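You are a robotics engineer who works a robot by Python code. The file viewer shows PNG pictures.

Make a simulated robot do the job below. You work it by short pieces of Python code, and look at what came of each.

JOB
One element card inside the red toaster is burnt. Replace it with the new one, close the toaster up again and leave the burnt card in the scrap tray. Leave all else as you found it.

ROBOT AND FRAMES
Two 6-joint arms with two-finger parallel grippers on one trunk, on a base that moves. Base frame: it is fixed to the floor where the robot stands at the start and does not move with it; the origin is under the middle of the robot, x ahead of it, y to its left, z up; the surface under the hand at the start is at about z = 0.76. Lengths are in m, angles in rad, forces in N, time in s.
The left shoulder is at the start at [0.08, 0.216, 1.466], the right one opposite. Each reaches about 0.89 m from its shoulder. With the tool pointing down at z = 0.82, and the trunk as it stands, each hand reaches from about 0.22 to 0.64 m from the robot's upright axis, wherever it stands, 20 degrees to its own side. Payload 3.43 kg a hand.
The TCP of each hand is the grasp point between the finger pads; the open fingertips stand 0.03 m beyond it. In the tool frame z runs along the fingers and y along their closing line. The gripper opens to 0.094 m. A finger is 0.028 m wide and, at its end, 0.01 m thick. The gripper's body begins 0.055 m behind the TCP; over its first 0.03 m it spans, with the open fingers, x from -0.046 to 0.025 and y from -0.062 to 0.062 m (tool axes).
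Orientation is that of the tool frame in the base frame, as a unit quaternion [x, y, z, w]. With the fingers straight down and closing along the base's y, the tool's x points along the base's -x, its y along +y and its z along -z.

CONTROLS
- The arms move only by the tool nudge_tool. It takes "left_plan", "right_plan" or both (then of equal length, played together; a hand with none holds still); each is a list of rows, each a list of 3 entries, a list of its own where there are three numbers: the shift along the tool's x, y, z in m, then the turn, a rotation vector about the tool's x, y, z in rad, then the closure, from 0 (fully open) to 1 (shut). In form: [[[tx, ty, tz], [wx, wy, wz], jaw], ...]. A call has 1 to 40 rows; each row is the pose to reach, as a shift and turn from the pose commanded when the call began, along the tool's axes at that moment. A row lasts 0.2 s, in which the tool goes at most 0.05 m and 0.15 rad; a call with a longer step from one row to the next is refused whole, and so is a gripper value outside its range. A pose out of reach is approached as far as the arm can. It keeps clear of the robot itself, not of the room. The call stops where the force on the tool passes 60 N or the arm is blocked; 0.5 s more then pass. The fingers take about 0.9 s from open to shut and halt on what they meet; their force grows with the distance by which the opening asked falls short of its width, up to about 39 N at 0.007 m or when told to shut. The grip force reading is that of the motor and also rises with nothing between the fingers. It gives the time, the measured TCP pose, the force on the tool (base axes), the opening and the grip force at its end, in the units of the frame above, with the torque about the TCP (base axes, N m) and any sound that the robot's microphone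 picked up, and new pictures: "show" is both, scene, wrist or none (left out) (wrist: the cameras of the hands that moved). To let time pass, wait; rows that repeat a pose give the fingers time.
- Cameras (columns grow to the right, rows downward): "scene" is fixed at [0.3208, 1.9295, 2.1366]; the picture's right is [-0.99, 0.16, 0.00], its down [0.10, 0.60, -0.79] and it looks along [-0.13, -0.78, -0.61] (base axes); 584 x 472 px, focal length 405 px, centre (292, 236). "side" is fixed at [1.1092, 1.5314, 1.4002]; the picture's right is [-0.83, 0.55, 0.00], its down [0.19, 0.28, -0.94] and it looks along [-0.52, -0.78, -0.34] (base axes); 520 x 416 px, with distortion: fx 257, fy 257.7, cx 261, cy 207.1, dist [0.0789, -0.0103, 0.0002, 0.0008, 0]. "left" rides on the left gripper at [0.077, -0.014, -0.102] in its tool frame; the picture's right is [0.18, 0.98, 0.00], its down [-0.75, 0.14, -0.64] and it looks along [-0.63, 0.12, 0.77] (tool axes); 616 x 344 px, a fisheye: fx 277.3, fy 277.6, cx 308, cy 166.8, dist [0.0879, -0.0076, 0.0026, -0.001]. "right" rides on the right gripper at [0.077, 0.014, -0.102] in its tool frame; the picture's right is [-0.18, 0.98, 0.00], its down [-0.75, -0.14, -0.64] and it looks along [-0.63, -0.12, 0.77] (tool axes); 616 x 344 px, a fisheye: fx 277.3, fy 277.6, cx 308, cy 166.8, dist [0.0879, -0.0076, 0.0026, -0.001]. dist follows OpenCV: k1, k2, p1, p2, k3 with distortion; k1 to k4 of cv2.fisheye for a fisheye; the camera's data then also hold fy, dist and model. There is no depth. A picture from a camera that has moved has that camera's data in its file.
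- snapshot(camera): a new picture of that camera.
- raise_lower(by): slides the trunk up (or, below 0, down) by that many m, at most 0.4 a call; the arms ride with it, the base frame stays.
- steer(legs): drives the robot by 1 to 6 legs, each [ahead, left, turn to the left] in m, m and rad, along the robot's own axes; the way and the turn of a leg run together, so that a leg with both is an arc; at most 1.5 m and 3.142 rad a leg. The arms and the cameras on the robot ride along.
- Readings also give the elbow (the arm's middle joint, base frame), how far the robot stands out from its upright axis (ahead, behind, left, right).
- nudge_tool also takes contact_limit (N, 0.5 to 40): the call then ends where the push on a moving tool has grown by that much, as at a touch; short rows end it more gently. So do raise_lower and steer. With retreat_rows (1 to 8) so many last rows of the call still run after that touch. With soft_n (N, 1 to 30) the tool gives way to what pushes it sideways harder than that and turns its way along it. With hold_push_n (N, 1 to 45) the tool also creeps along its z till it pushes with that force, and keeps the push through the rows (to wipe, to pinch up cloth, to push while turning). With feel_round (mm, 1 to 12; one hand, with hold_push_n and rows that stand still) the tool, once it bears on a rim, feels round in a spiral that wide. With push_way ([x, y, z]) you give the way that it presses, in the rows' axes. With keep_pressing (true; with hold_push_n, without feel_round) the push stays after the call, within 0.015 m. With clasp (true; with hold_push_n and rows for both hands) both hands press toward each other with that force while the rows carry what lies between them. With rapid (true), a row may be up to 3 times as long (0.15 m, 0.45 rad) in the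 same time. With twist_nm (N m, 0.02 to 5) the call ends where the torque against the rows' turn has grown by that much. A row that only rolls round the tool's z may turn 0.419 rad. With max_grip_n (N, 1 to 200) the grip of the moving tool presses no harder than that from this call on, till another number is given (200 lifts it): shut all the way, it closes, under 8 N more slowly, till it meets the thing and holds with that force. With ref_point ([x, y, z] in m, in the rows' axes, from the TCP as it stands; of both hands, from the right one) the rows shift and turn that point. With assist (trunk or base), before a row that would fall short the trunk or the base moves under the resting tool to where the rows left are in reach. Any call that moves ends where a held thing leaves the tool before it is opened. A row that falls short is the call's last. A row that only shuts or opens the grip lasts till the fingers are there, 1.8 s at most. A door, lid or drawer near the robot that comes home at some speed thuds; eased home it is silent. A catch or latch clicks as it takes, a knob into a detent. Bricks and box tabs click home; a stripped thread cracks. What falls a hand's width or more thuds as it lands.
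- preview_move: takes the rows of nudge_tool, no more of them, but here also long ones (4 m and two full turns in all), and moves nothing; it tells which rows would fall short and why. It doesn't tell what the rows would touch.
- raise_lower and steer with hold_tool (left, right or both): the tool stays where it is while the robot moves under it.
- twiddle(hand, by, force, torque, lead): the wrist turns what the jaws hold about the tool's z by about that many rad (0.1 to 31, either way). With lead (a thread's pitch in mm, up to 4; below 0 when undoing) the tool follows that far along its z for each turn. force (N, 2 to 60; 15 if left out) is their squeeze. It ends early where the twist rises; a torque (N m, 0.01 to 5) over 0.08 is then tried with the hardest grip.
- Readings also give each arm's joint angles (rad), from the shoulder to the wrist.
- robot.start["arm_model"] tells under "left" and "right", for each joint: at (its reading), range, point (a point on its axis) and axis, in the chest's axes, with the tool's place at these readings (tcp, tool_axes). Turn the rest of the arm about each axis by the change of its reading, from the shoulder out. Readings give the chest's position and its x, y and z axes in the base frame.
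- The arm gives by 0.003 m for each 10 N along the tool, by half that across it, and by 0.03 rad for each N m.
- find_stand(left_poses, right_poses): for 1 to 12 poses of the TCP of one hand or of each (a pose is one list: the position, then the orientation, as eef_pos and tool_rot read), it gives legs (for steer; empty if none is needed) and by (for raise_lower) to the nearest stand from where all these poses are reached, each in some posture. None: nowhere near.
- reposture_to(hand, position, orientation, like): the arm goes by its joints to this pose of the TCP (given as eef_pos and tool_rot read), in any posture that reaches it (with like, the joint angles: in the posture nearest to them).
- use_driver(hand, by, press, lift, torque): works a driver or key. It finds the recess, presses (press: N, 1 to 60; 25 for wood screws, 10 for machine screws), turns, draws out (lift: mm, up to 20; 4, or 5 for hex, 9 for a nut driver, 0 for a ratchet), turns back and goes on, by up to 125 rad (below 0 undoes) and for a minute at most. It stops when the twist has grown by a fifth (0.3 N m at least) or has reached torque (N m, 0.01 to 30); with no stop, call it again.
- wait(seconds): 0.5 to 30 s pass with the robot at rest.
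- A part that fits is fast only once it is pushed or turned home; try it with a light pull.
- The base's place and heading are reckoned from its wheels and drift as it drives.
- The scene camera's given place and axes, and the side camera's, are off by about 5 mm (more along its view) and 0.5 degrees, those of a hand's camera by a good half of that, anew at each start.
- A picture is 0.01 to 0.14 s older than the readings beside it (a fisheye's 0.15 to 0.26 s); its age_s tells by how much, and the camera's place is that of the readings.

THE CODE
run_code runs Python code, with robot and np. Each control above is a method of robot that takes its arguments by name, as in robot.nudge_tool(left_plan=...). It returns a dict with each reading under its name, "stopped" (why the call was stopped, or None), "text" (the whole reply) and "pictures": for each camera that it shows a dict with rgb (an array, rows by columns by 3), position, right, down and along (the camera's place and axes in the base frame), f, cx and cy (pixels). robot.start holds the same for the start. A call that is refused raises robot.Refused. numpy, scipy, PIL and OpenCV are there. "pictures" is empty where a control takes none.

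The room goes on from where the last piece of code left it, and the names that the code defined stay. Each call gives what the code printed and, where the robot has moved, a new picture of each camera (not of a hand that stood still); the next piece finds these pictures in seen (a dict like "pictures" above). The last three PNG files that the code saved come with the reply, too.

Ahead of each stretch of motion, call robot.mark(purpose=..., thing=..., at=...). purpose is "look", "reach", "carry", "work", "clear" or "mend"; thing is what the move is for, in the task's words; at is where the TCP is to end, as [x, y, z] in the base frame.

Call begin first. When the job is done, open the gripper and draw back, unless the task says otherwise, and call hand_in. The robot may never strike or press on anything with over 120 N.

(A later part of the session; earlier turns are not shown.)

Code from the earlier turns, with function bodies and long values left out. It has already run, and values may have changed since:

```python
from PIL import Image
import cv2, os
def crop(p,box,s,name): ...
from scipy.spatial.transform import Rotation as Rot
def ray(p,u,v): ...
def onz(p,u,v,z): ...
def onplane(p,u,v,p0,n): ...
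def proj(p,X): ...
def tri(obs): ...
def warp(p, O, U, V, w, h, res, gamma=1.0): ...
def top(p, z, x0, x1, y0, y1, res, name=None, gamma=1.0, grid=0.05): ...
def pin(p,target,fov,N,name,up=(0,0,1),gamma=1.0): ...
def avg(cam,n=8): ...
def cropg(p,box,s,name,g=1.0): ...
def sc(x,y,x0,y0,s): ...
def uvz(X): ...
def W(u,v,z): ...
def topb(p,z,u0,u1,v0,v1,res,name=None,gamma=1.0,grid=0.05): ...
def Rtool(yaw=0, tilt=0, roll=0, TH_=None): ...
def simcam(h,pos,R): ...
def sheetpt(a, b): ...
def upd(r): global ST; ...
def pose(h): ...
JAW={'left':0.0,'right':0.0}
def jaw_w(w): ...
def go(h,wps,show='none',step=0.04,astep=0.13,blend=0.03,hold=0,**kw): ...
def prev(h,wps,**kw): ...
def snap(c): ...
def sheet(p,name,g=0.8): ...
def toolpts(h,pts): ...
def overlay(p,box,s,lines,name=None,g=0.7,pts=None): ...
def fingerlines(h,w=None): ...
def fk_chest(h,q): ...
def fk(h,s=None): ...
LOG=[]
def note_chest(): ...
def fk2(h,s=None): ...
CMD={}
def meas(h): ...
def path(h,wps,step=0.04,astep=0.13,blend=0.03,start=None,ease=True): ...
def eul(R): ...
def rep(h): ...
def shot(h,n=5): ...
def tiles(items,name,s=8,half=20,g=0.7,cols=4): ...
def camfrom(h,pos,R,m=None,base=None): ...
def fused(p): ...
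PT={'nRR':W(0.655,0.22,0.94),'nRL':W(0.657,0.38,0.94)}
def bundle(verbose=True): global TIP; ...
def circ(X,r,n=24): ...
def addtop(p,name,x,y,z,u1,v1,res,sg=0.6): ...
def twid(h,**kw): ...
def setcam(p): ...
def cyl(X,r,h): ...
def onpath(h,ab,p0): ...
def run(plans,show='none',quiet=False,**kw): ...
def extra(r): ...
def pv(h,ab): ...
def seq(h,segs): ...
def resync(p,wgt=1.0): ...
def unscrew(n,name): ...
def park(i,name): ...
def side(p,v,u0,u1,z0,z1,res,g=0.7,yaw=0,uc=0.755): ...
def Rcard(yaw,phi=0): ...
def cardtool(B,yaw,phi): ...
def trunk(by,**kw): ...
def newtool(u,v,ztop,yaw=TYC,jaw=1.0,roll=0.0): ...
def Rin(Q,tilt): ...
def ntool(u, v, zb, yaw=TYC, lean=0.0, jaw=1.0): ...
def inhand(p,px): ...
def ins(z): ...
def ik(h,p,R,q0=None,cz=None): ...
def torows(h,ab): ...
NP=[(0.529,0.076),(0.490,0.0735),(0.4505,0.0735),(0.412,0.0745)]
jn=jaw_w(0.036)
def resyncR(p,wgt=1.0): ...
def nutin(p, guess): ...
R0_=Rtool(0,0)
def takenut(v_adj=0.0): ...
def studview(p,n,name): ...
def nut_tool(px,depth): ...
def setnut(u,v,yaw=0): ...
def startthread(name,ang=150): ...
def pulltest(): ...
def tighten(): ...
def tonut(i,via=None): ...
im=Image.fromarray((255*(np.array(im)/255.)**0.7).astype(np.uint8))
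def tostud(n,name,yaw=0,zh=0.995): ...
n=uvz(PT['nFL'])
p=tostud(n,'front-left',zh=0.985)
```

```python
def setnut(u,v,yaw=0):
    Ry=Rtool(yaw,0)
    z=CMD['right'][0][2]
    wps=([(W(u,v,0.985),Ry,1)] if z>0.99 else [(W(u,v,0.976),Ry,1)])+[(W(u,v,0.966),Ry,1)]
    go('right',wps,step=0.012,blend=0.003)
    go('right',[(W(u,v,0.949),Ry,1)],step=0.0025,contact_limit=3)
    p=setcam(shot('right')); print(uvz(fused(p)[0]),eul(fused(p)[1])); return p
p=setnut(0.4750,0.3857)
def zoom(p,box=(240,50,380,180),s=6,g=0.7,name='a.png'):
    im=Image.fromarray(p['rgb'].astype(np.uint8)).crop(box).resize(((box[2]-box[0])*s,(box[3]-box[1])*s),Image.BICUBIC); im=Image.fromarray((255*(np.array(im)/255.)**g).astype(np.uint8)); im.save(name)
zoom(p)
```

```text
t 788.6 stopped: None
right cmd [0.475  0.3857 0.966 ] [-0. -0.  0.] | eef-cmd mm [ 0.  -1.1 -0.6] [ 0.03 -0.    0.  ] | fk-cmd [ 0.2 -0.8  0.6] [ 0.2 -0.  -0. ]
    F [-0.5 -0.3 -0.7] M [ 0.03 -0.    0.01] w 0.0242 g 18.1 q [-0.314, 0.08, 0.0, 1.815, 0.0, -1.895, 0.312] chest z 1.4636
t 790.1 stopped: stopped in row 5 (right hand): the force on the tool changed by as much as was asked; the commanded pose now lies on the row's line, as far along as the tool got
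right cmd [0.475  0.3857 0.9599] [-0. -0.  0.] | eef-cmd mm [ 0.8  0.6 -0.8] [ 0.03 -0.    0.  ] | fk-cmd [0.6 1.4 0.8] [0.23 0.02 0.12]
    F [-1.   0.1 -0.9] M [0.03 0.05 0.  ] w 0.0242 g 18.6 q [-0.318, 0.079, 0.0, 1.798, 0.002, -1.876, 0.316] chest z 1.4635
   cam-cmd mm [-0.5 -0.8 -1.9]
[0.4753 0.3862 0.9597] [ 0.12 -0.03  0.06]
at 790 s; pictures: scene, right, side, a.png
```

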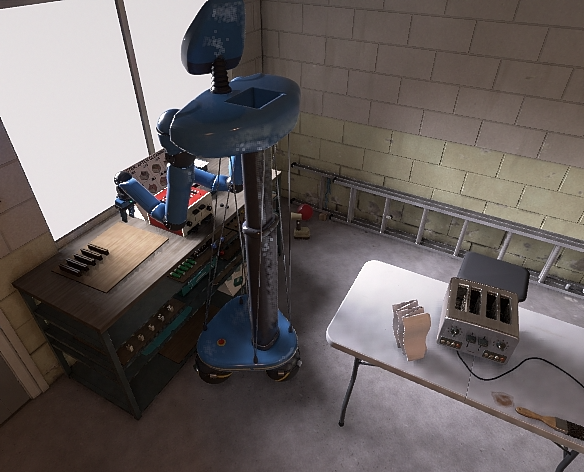

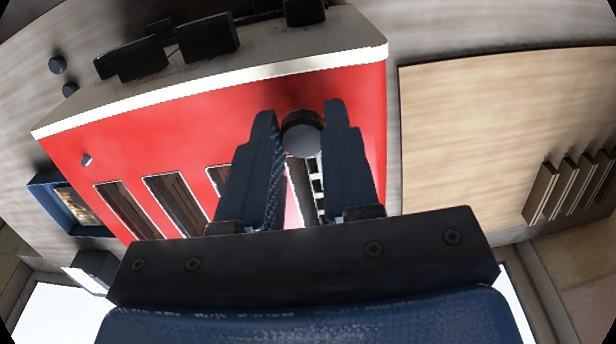

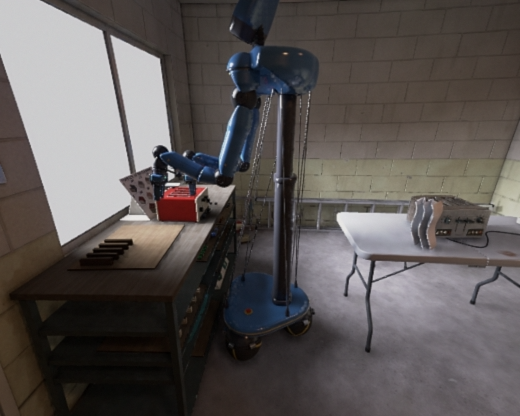

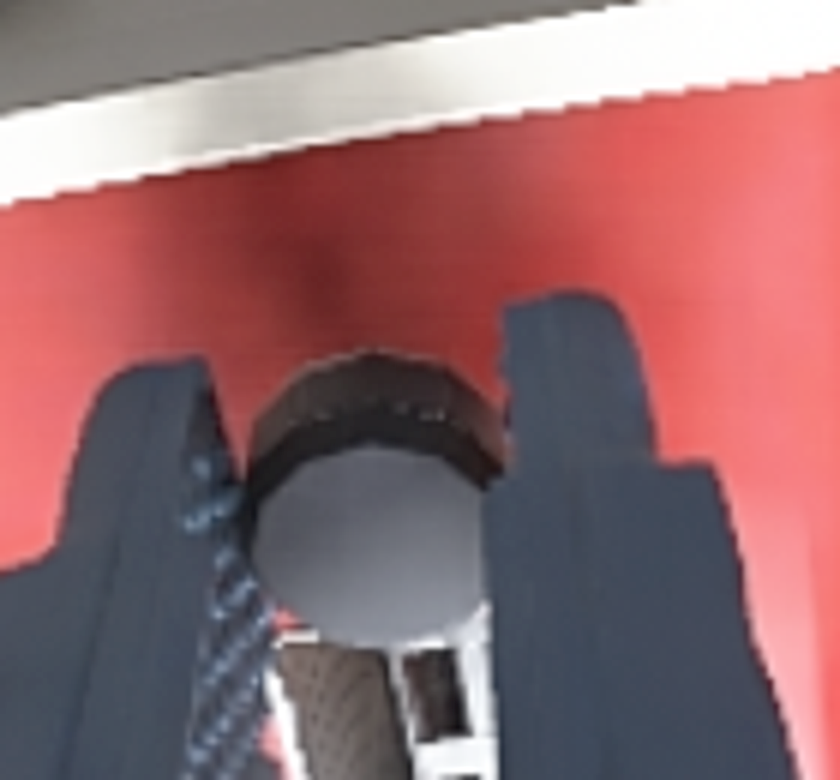

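```python
startthread('front-left')
p=setcam(shot('right')); print(uvz(fused(p)[0]),eul(fused(p)[1])); zoom(p)
```

```text
(cmd reset to measured)
t 793.2 stopped: None
right cmd [0.474  0.3858 0.9553] [-149.78    0.04   -0.15] | eef-cmd mm [-0.4 -0.3 -0.7] [-149.81    0.01   -0.11] | fk-cmd [0.4 0.3 0.7] [-149.75    0.08   -0.18]
    F [-4.4  0.9  2.6] M [-0.03 -0.01  0.02] w 0.0242 g 17.6 q [-0.316, 0.075, 0.0, 1.791, 0.003, -1.868, 2.932] chest z 1.4625
z 0.9553365002878429
   cam-cmd mm [ 0.1 -0.9  0.8]
[0.4741 0.3856 0.9556] [-149.8     0.06   -0.18]
at 793 s; pictures: scene, right, side, a.png
```

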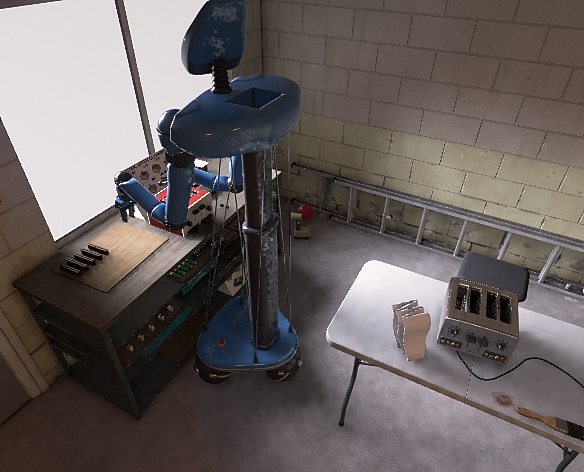

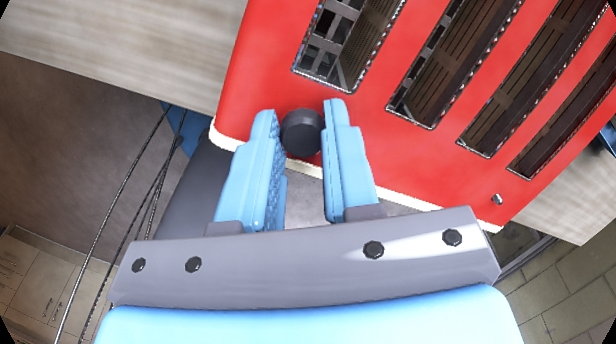

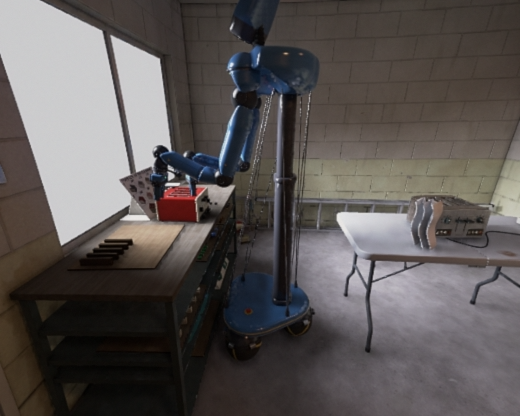

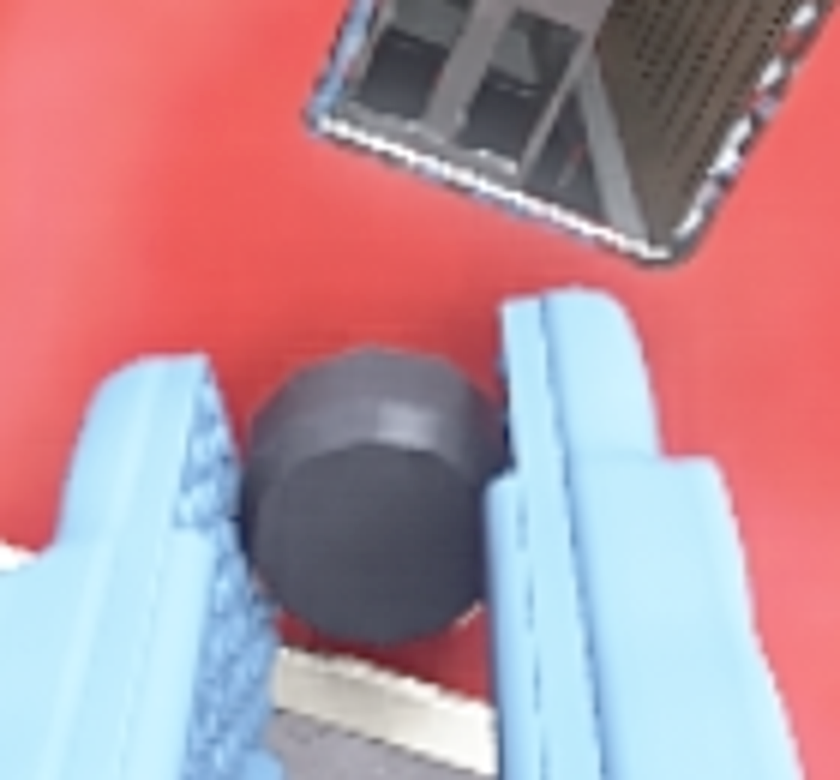

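```python
pulltest()
```

```text
t 794.8 stopped: stopped in row 4 (right hand): the force on the tool changed by as much as was asked; the commanded pose now lies on the row's line, as far along as the tool got
right cmd [0.474  0.3858 0.9555] [-149.78    0.04   -0.15] | eef-cmd mm [-0.3 -0.3 -1. ] [-149.92    0.12   -0.11] | fk-cmd [-0.  1.  1.] [-149.87    0.14   -0.19]
    F [-2.4 -0.1  1.2] M [-0.    0.04 -0.02] w 0.0237 g 17.5 q [-0.318, 0.075, 0.0, 1.791, 0.003, -1.869, 2.936] chest z 1.463
rose 0.00020161092860582208
at 795 s; pictures: scene, side
```

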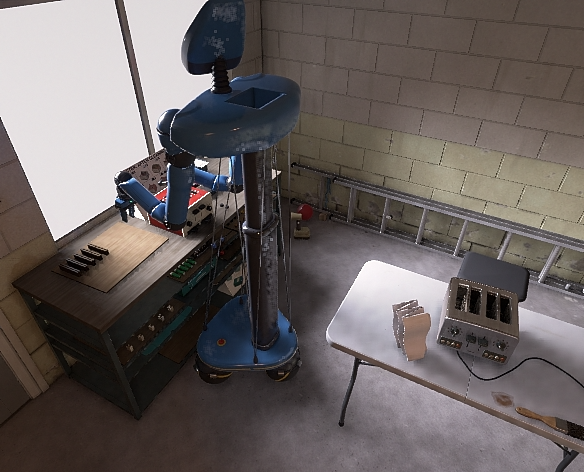

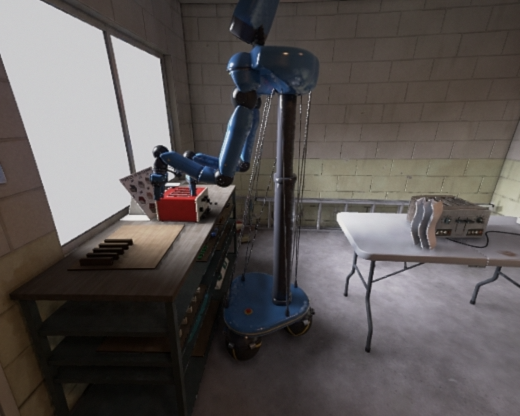

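```python
r=tighten()
p=shot('right'); resync(p,0.8); resyncR(p,0.5); setcam(p); print(uvz(fused(p)[0]),eul(fused(p)[1])); zoom(p)
```

```text
t 861.1 stopped: None
   fingers rolled: 18.5
   strokes: 7
right cmd [0.4746 0.3866 0.9518] [-130.5     0.7    -0.31] | eef-cmd mm [ 0.4  0.5 -0.4] [-130.53    0.66   -0.31] | fk-cmd [-0.4 -0.5  0.4] [-130.47    0.75   -0.32]
    F [ 1.8 -0.6  1.1] M [-0.01  0.01  0.01] w 0.0381 g 0.1 q [-0.319, 0.079, 0.0, 1.773, -0.002, -1.866, 2.597] chest z 1.4627
['left_mean force', 'right_mean force', 'fingers rolled', 'strokes']
t 895.1 stopped: the twist at the wrist rose to the torque asked for
   fingers rolled: 4.555
   strokes: 4
right cmd [0.4737 0.3868 0.9517] [-39.86  -0.46  -0.85] | eef-cmd mm [-0.3  0.3 -0.6] [-39.86  -0.44  -0.93] | fk-cmd [ 0.3 -0.3  0.6] [-39.85  -0.48  -0.78]
    F [-0.5 -0.3  0.2] M [-0.04 -0.02  0.  ] w 0.0381 g 0.1 q [-0.319, 0.08, 0.0, 1.772, 0.0, -1.868, 1.016] chest z 1.4627
['left_mean force', 'right_mean force', 'fingers rolled', 'strokes']
   cam-cmd mm [-1.5  0.4 -0.1]
resync [-0.3  0.1  0.1]
resyncR deg [ 0.02 -0.02 -0.  ]
[0.4734 0.3868 0.9518] [-39.86  -0.46  -0.83]
at 895 s; pictures: scene, right, side, a.png
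```

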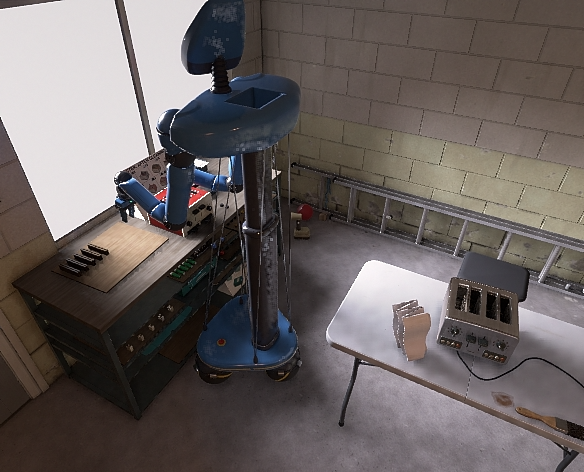

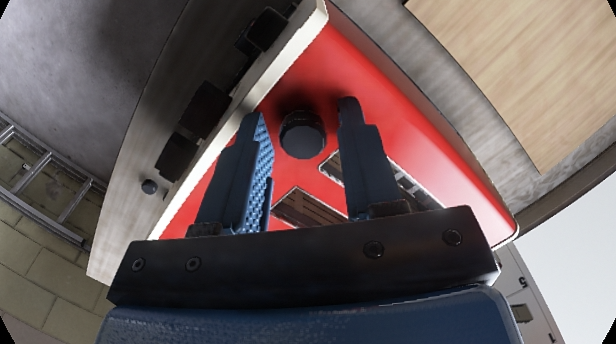

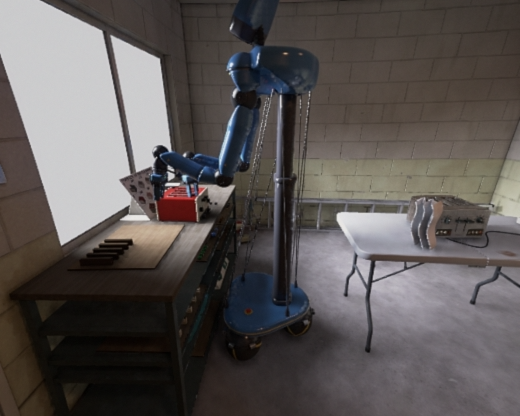

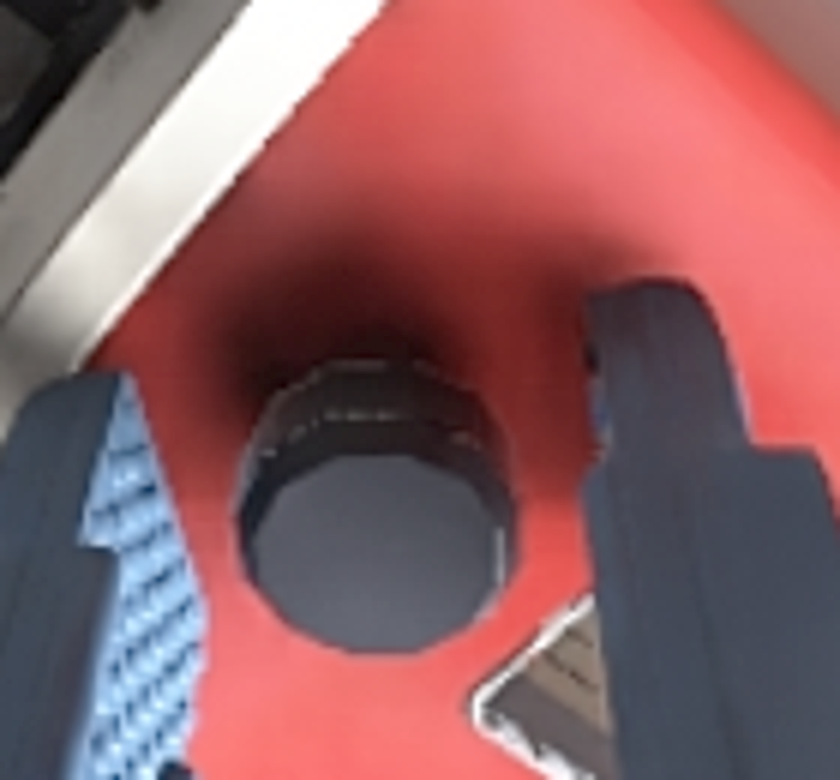

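```python
p=tonut(2)
```

```text
preview 20 every row is in reach
t 899.6 stopped: None
right cmd [0.4505 0.0735 0.815 ] [-0. -0.  0.] | eef-cmd mm [ 2.9  0.5 -0.7] [ 0.14 -0.04 -0.25] | fk-cmd [ 3.6 -0.2  0.9] [ 0.11  0.06 -0.24]
    F [-0.5  0.8  0.7] M [0.01 0.01 0.01] w 0.0361 g 0.1 q [0.52, 0.126, 0.0, 1.285, -0.003, -1.408, -0.52] chest z 1.4627
   cam-cmd mm [ 3.2  0.5 -0.5]
resync [3.3 0.1 0.2]
resyncR deg [-0.25 -0.01  0.12]
[0.4537 0.0736 0.8152] [ 0.11  0.01 -0.22]
at 900 s; pictures: scene, right, side, a.png
```

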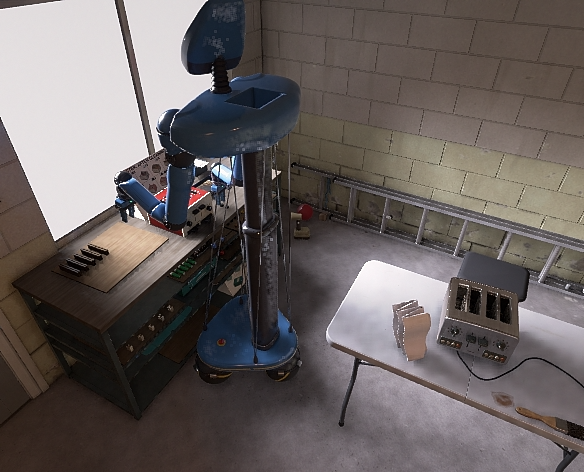

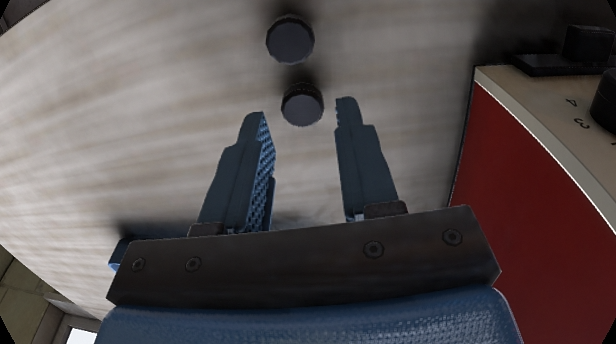

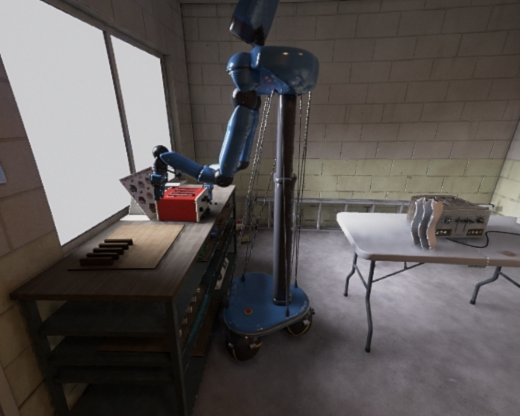

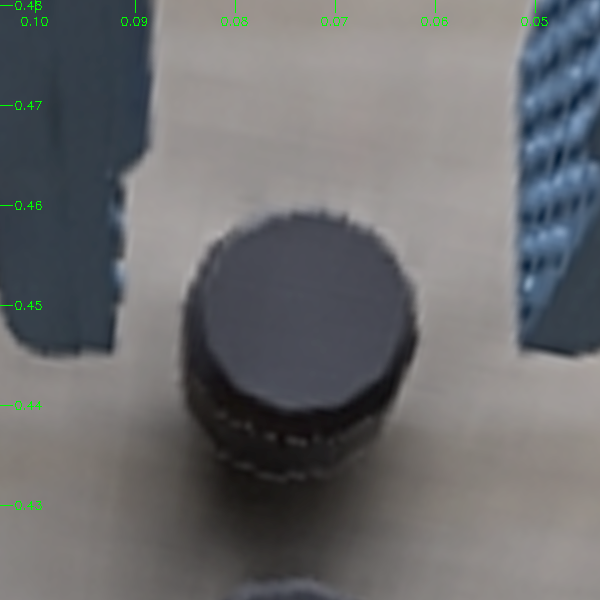

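```python
print(uvz(CMD['right'][0]),eul(CMD['right'][1]))
go('right',[(W(0.4495,0.0731,0.7925),R0_,jn)],step=0.012)
p=takenut(0.0); print(uvz(fused(p)[0]),eul(fused(p)[1])); zoom(p)
```

```text
[0.4532 0.0736 0.8151] [ 0.06  0.01 -0.12]
t 900.5 stopped: None
right cmd [0.4495 0.0731 0.7925] [-0. -0.  0.] | eef-cmd mm [ 1.2  0.9 -0.4] [ 0.14 -0.04 -0.25] | fk-cmd [0.8 0.6 0.6] [ 0.12 -0.09 -0.15]
    F [-0.4  0.5  0.1] M [-0.02  0.01 -0.02] w 0.0361 g 0.1 q [0.524, 0.14, 0.0, 1.192, -0.003, -1.332, -0.524] chest z 1.4627
t 901.8 stopped: None
right cmd [0.4495 0.0731 0.7925] [-0. -0.  0.] | eef-cmd mm [1.3 0.7 0. ] [ 0.03  0.25 -0.04] | fk-cmd [0.5 0.6 0.4] [0.06 0.15 0.04]
    F [ 0.  -0.2  1.5] M [ 0.01 -0.02  0.  ] w 0.024 g 18.5 q [0.527, 0.138, 0.0, 1.194, 0.002, -1.33, -0.527] chest z 1.4627
   cam-cmd mm [ 0.5  0.1 -0.2]
[0.4501 0.0735 0.7927] [0.06 0.14 0.01]
at 902 s; pictures: scene, right, side, a.png
```

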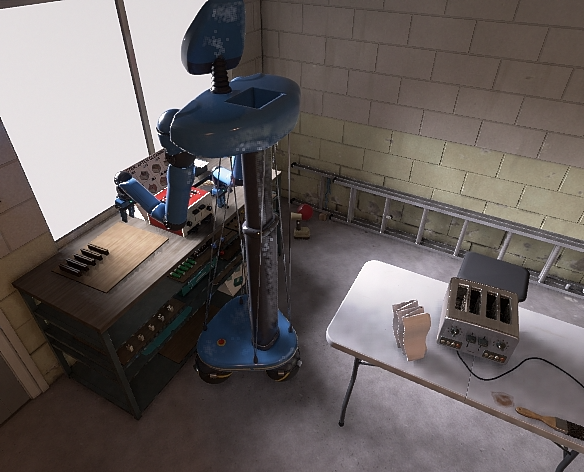

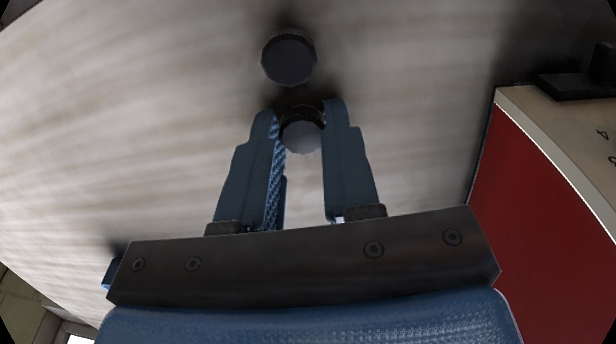

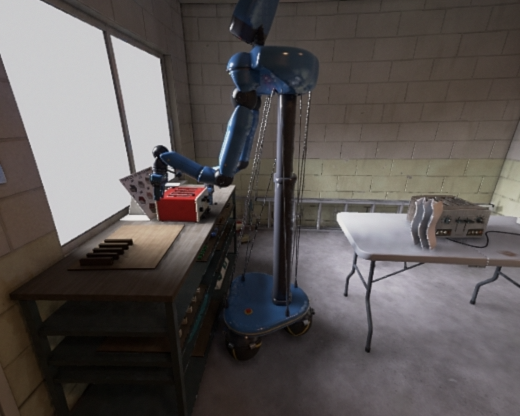

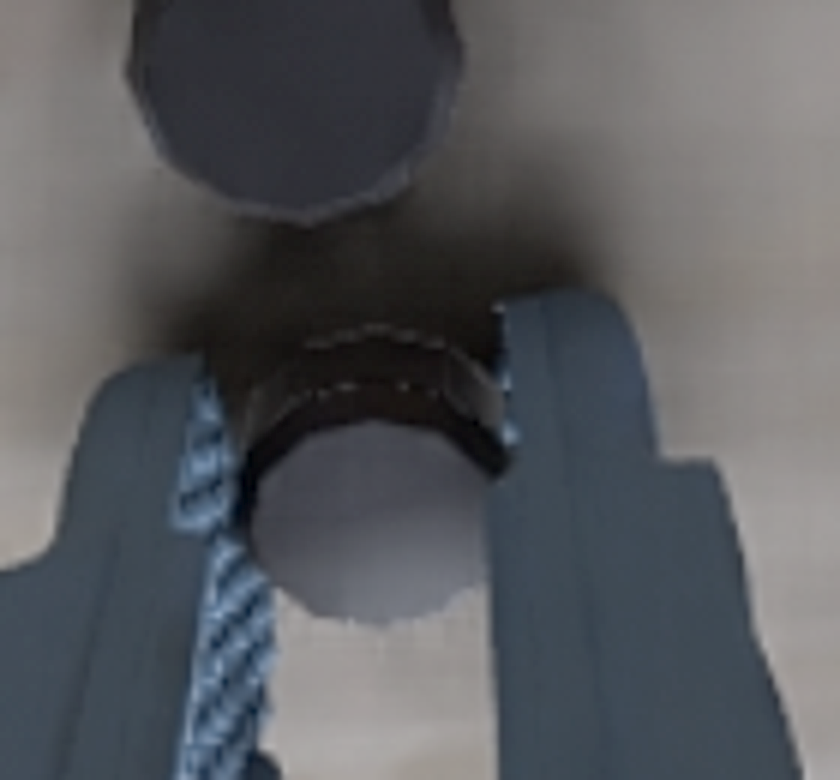

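```python
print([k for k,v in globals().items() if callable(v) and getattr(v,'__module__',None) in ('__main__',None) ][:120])
def nutoff(p,name='a.png',ztool=0.0132):
    P,R=fused(p); c=uvz(P)
    im=warp(p,P+R@np.array([-0.02,0.02,ztool]),-R[:,1],R[:,0],0.04,0.04,0.00008,0.7).copy()
    cv2.circle(im,(250,250),int(0.0105/0.00008),(0,255,0),1); cv2.drawMarker(im,(250,250),(0,255,0))
    return im
idx=[i for i,q in enumerate(LOG) if q.get('hand')=='right'][-14:]
for i in idx: print(i,uvz(LOG[i]['cmd'][0]),round(LOG[i]['w'],4))
sel=[i for i in idx if abs(LOG[i]['cmd'][0][2]-0.7925)<0.001]
Image.fromarray(np.hstack([nutoff(LOG[i]) for i in sel])).save('a.png')
```

```text
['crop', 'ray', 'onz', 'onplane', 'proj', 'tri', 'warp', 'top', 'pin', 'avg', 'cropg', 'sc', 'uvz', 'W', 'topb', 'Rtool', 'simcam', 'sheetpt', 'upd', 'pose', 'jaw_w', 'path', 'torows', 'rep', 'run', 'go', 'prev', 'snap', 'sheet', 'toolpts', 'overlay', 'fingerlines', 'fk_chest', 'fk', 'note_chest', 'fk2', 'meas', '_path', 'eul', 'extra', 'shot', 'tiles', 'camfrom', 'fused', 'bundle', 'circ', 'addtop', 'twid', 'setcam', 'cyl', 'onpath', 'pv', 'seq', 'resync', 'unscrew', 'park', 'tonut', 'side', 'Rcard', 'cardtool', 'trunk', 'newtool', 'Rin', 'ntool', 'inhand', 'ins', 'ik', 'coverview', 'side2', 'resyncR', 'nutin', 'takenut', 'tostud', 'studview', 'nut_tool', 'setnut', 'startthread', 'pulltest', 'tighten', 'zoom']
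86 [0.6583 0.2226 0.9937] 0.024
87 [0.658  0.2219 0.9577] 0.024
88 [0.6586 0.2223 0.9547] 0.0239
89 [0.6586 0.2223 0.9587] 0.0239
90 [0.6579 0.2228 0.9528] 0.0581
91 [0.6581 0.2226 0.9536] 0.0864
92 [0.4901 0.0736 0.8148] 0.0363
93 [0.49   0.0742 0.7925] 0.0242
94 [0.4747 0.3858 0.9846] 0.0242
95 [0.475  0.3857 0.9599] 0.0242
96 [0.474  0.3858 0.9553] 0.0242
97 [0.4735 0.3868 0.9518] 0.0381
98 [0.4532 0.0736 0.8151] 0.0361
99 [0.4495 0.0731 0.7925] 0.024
at 902 s; pictures: a.png
```

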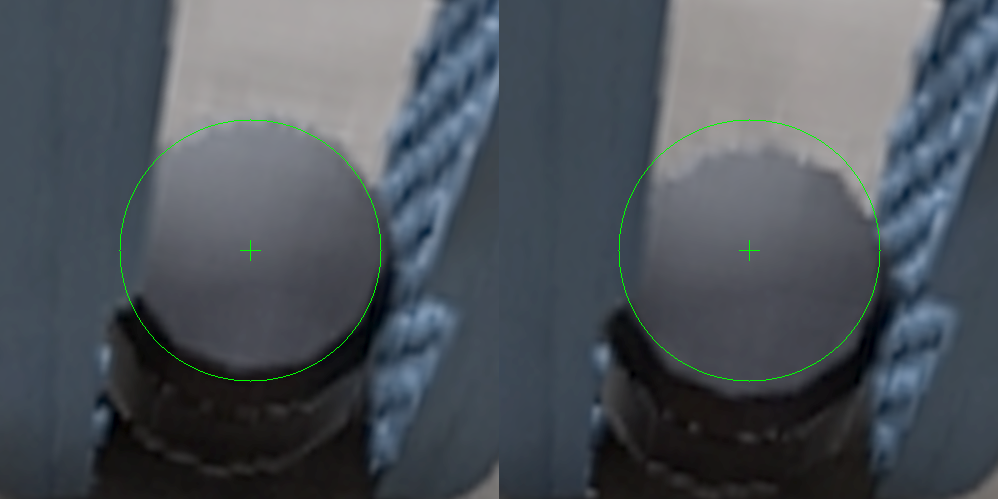

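```python
n=uvz(PT['nRL'])
p=tostud(n+[0.001,0,0],'rear-left',zh=0.99)
if p is not None:
    studview(p,n,'a.png'); Image.fromarray(np.hstack([nutoff(LOG[94]),nutoff(p)])).save('b.png')
```

```text
preview 22 every row is in reach
t 906.4 stopped: None
right cmd [0.6612 0.3839 0.99  ] [-0. -0.  0.] | eef-cmd mm [-2.9 -0.7  1. ] [ 0.03  0.25 -0.04] | fk-cmd [-3.5  0.1  0.9] [ 0.18  0.08 -0.1 ]
    F [-0.   0.4  0.3] M [0.01 0.02 0.03] w 0.024 g 18.3 q [-0.211, 0.6, 0.0, 1.122, -0.002, -1.721, 0.209] chest z 1.4627
   cam-cmd mm [-3.2 -0.1 -0.2]
resync [-3.2 -0.1  0.7]
resyncR deg [-0.08 -0.15  0.13]
[0.6581 0.3838 0.9907] [ 0.12  0.13 -0.08]
at 906 s; pictures: scene, right, side, a.png, b.png
```

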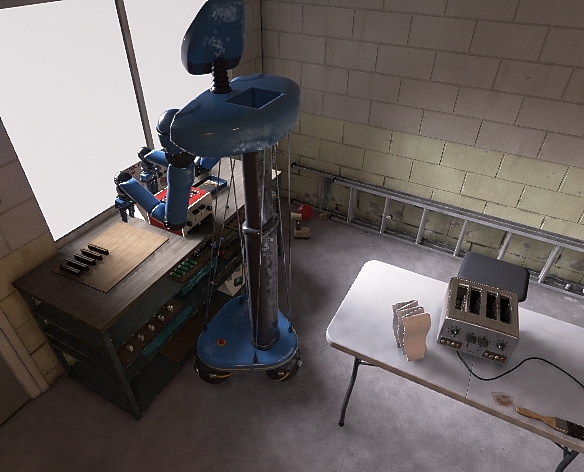

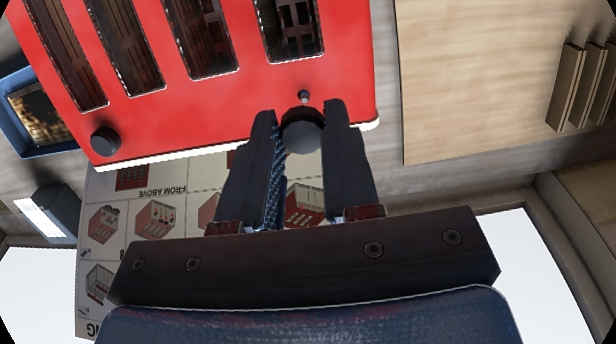

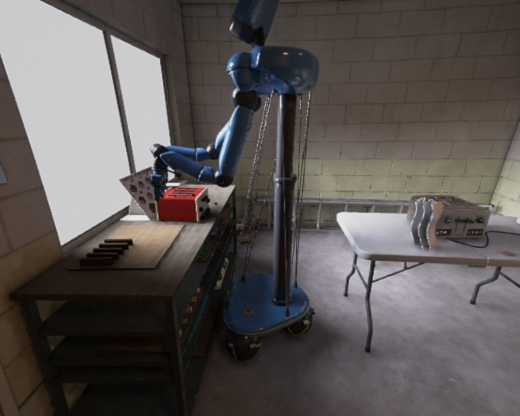

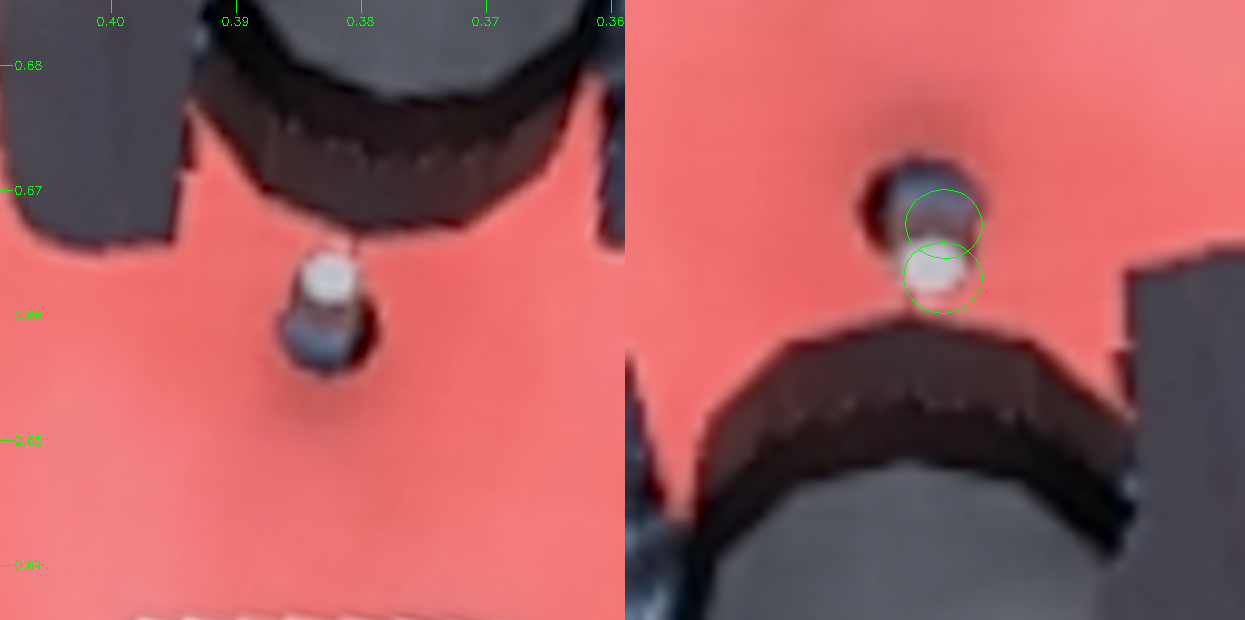

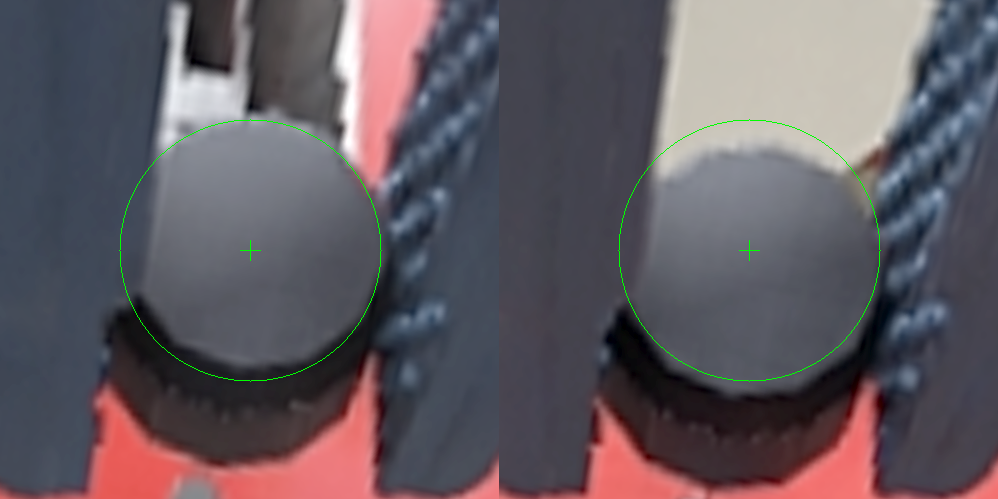

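```python
p=setnut(0.6607,0.3835); zoom(p)
```

```text
t 907.5 stopped: None
right cmd [0.6607 0.3835 0.966 ] [-0. -0.  0.] | eef-cmd mm [-0.2 -0.1 -0.2] [ 0.03  0.25 -0.04] | fk-cmd [-0.2 -0.6 -0.1] [ 0.08  0.13 -0.09]
    F [-0.1  0.1 -0.1] M [ 0.01 -0.01  0.  ] w 0.024 g 18.8 q [-0.208, 0.609, 0.0, 1.028, -0.002, -1.635, 0.208] chest z 1.4627
t 909.1 stopped: stopped in row 6 (right hand): the force on the tool changed by as much as was asked; the commanded pose now lies on the row's line, as far along as the tool got
right cmd [0.6607 0.3835 0.9583] [-0. -0.  0.] | eef-cmd mm [0.8 1.  0.2] [ 0.03  0.25 -0.04] | fk-cmd [ 0.6  0.6 -0.2] [0.08 0.17 0.03]
    F [ 0.2 -0.7  1.1] M [0.02 0.   0.01] w 0.024 g 18.3 q [-0.209, 0.614, 0.0, 0.995, 0.0, -1.606, 0.209] chest z 1.4627
   cam-cmd mm [-0.2  1.5 -0.8]
[0.6611 0.3842 0.9582] [ 0.06  0.14 -0.  ]
at 909 s; pictures: scene, right, side, a.png
```

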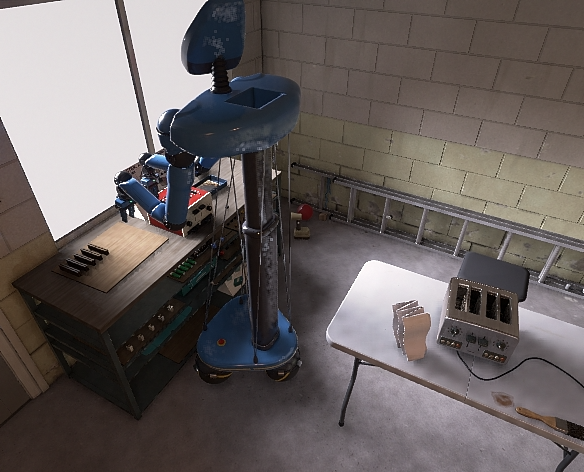

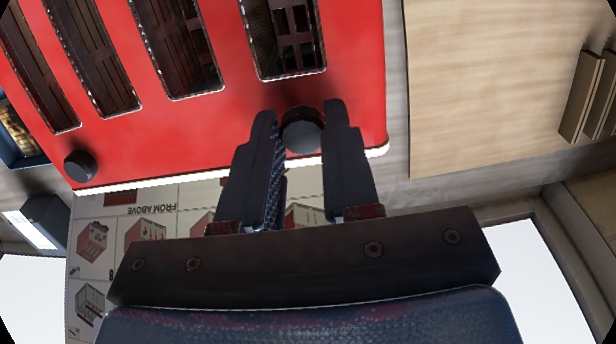

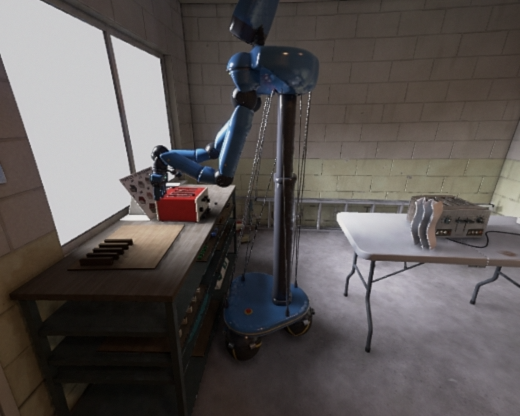

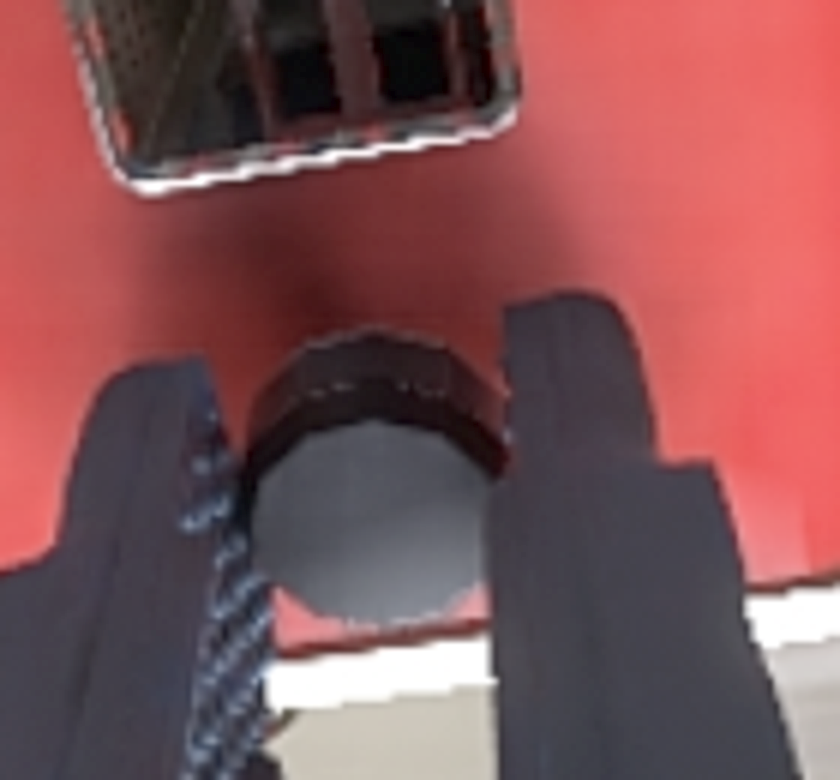

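```python
def startthread(name,ang=150,off=0.0):
    p,R=CMD['right']
    robot.mark(purpose='work',thing=name+' thumb nut: screw on',at=(p-[0,0,0.006]).tolist())
    n=int(np.ceil(np.radians(ang)/0.25)); o=np.array([off,0,0]); c=p+R@o
    ab=[(p,R,1.0)]*2
    for i in range(n):
        Ri=R@Rot.from_euler('z',ang*(i+1)/n,degrees=True).as_matrix(); ab.append((c-Ri@o,Ri,1.0))
    run({'right':ab},hold_push_n=4)
    print('z',meas('right')[0][2])
startthread('rear-left',off=0.0015)
if meas('right')[0][2]<0.9568: pulltest()
p=setcam(shot('right')); print(uvz(fused(p)[0]),eul(fused(p)[1])); Image.fromarray(nutoff(p)).save('a.png')
```

```text
(cmd reset to measured)
t 912.2 stopped: None
right cmd [0.6584 0.3832 0.9574] [-149.84    0.02    0.11] | eef-cmd mm [-0.4  0.1 -0.1] [-149.81   -0.01    0.11] | fk-cmd [ 0.4 -0.1  0.1] [-149.86    0.04    0.11]
    F [-0.4  0.1  2.8] M [-0.03  0.    0.  ] w 0.024 g 18.7 q [-0.209, 0.606, 0.0, 1.007, -0.002, -1.613, 2.826] chest z 1.4626
z 0.9573669266946222
   cam-cmd mm [-1.3 -0.3 -1. ]
[0.6582 0.3831 0.9572] [-149.85    0.01    0.1 ]
at 912 s; pictures: scene, right, side, a.png
```

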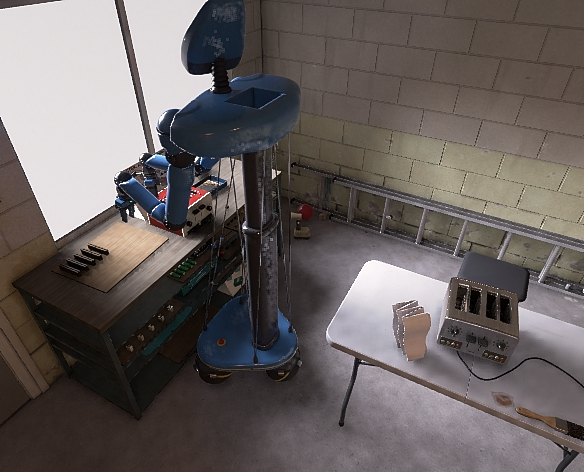

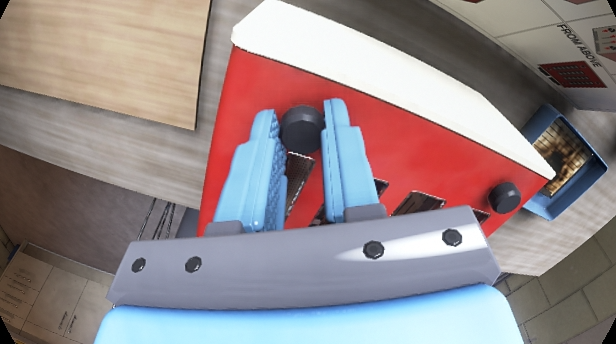

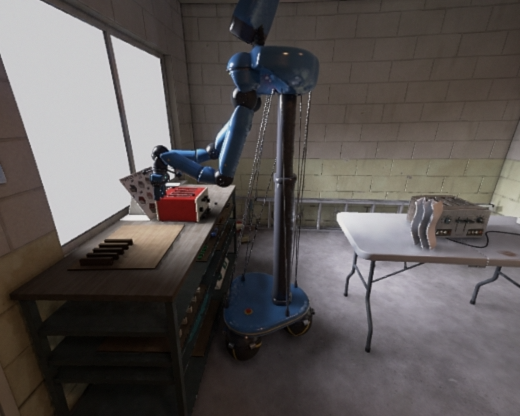

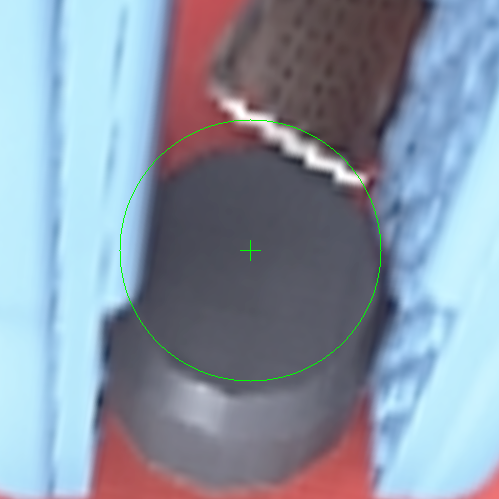

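```python
pulltest(); print(robot.start['arm_model']['right'])
```

```text
t 913.8 stopped: stopped in row 4 (right hand): the force on the tool changed by as much as was asked; the commanded pose now lies on the row's line, as far along as the tool got
right cmd [0.6584 0.3832 0.9574] [-149.84    0.02    0.11] | eef-cmd mm [-0.4  0.1 -0.1] [-149.69   -0.01    0.11] | fk-cmd [0.1 0.2 0.1] [-149.74    0.06   -0.02]
    F [-1.5  0.3  0.8] M [ 0.02  0.04 -0.03] w 0.024 g 18.5 q [-0.209, 0.606, 0.0, 1.007, 0.0, -1.614, 2.824] chest z 1.4627
rose 4.9967012170859526e-05
{'at': [0.31503, 0.34418, 0.0, 1.45613, 0.0, -1.80031, -0.31486], 'range': [[-1.8675, 1.8675], [-1.15192, 2.16421], [0.0, 0.0], [0.03491, 2.56563], [-2.86234, 2.86234], [-2.00713, 2.00713], [-3.00197, 3.00197]], 'point': [[0.0796, -0.2156, 0.1021], [0.0796, -0.2156, 0.0002], [0.1146, -0.2269, -0.1021], [0.2291, -0.2643, -0.3284], [0.3312, -0.2975, -0.3413], [0.5312, -0.3627, -0.2921], [0.5312, -0.3627, -0.3621]], 'axis': [[0.0002, 0.0, -1.0], [-0.3098, -0.9508, 0.0], [0.0, 0.0, 0.0], [-0.3098, -0.9508, 0.0], [0.9258, -0.3017, 0.2277], [-0.3098, -0.9508, 0.0], [0.0002, -0.0001, -1.0]], 'slides': [False, False, False, False, False, False, False], 'tcp': [0.5312, -0.3627, -0.4971], 'tool_axes': [[-1.0, 0.0001, -0.0002], [0.0001, 1.0, -0.0001], [0.0002, -0.0001, -1.0]]}
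at 914 s; pictures: scene, side
```

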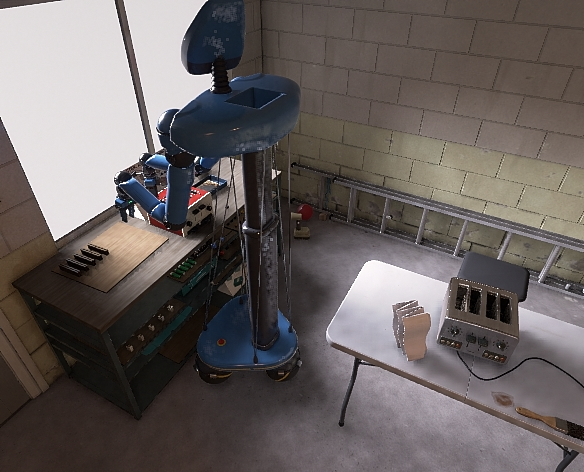

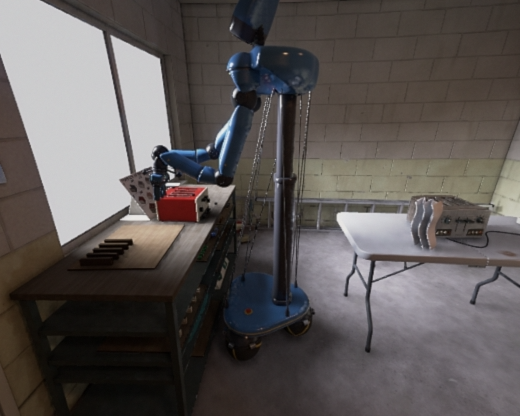

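```python
p,R=CMD['right']; c=p+R@np.array([0.0015,0,0]); print(uvz(c))
jo=jaw_w(0.036)
ab=[(p,R,jo)]+[(p+(c-p)*min(1,(i+1)/3),R@Rot.from_euler('z',-150*(i+1)/7,degrees=True).as_matrix(),jo) for i in range(7)]
# the first rows carry the 1.5 mm shift, so keep their turn small enough
ab=[(p,R,jo)]+[(c,R@Rot.from_euler('z',-7,degrees=True).as_matrix(),jo)]+[(c,R@Rot.from_euler('z',-7-143*(i+1)/7,degrees=True).as_matrix(),jo) for i in range(7)]
run({'right':ab})
r=tighten()
p=shot('right'); resync(p,0.8); resyncR(p,0.5); setcam(p); print(uvz(fused(p)[0]),eul(fused(p)[1])); zoom(p)
```

```text
[0.6597 0.384  0.9574]
t 916.6 stopped: None
right cmd [0.6597 0.384  0.9574] [ 0.16  0.04 -0.11] | eef-cmd mm [0.  0.5 1.1] [0.14 0.   0.36] | fk-cmd [0.1 0.3 0.7] [ 0.21 -0.06  0.28]
    F [-0.1  0.5 -0.7] M [ 0.02 -0.01  0.  ] w 0.0361 g 0.1 q [-0.208, 0.611, 0.0, 1.0, 0.005, -1.611, 0.206] chest z 1.4627
t 975.9 stopped: None
   fingers rolled: 18.151
   strokes: 7
right cmd [0.6595 0.3849 0.9546] [-140.21   -0.21    0.7 ] | eef-cmd mm [-0.2  0.8 -0.2] [-140.18   -0.21    0.69] | fk-cmd [ 0.2 -0.8  0.2] [-140.25   -0.22    0.7 ]
    F [0.1 0.3 0.1] M [-0.02 -0.01  0.  ] w 0.0381 g 0.0 q [-0.213, 0.604, 0.0, 1.002, -0.009, -1.597, 2.662] chest z 1.4627
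['left_mean force', 'right_mean force', 'fingers rolled', 'strokes']
t 1011.0 stopped: the twist at the wrist rose to the torque asked for
   fingers rolled: 5.253
   strokes: 4
right cmd [0.6598 0.3848 0.9539] [-92.06   0.01   0.69] | eef-cmd mm [-0.1  0.5 -0.5] [-92.06   0.04   0.62] | fk-cmd [ 0.1 -0.5  0.5] [-92.05  -0.01   0.76]
    F [ 0.5 -0.   0. ] M [ 0.   -0.04 -0.01] w 0.0379 g 0.1 q [-0.211, 0.602, 0.0, 1.004, -0.003, -1.593, 1.819] chest z 1.4627
['left_mean force', 'right_mean force', 'fingers rolled', 'strokes']
   cam-cmd mm [ 0.3 -1.  -1.4]
resync [ 0.1 -0.4 -0.2]
resyncR deg [ 0.01 -0.02 -0.01]
[0.6599 0.3845 0.9537] [-92.06   0.01   0.71]
at 1011 s; pictures: scene, right, side, a.png
```

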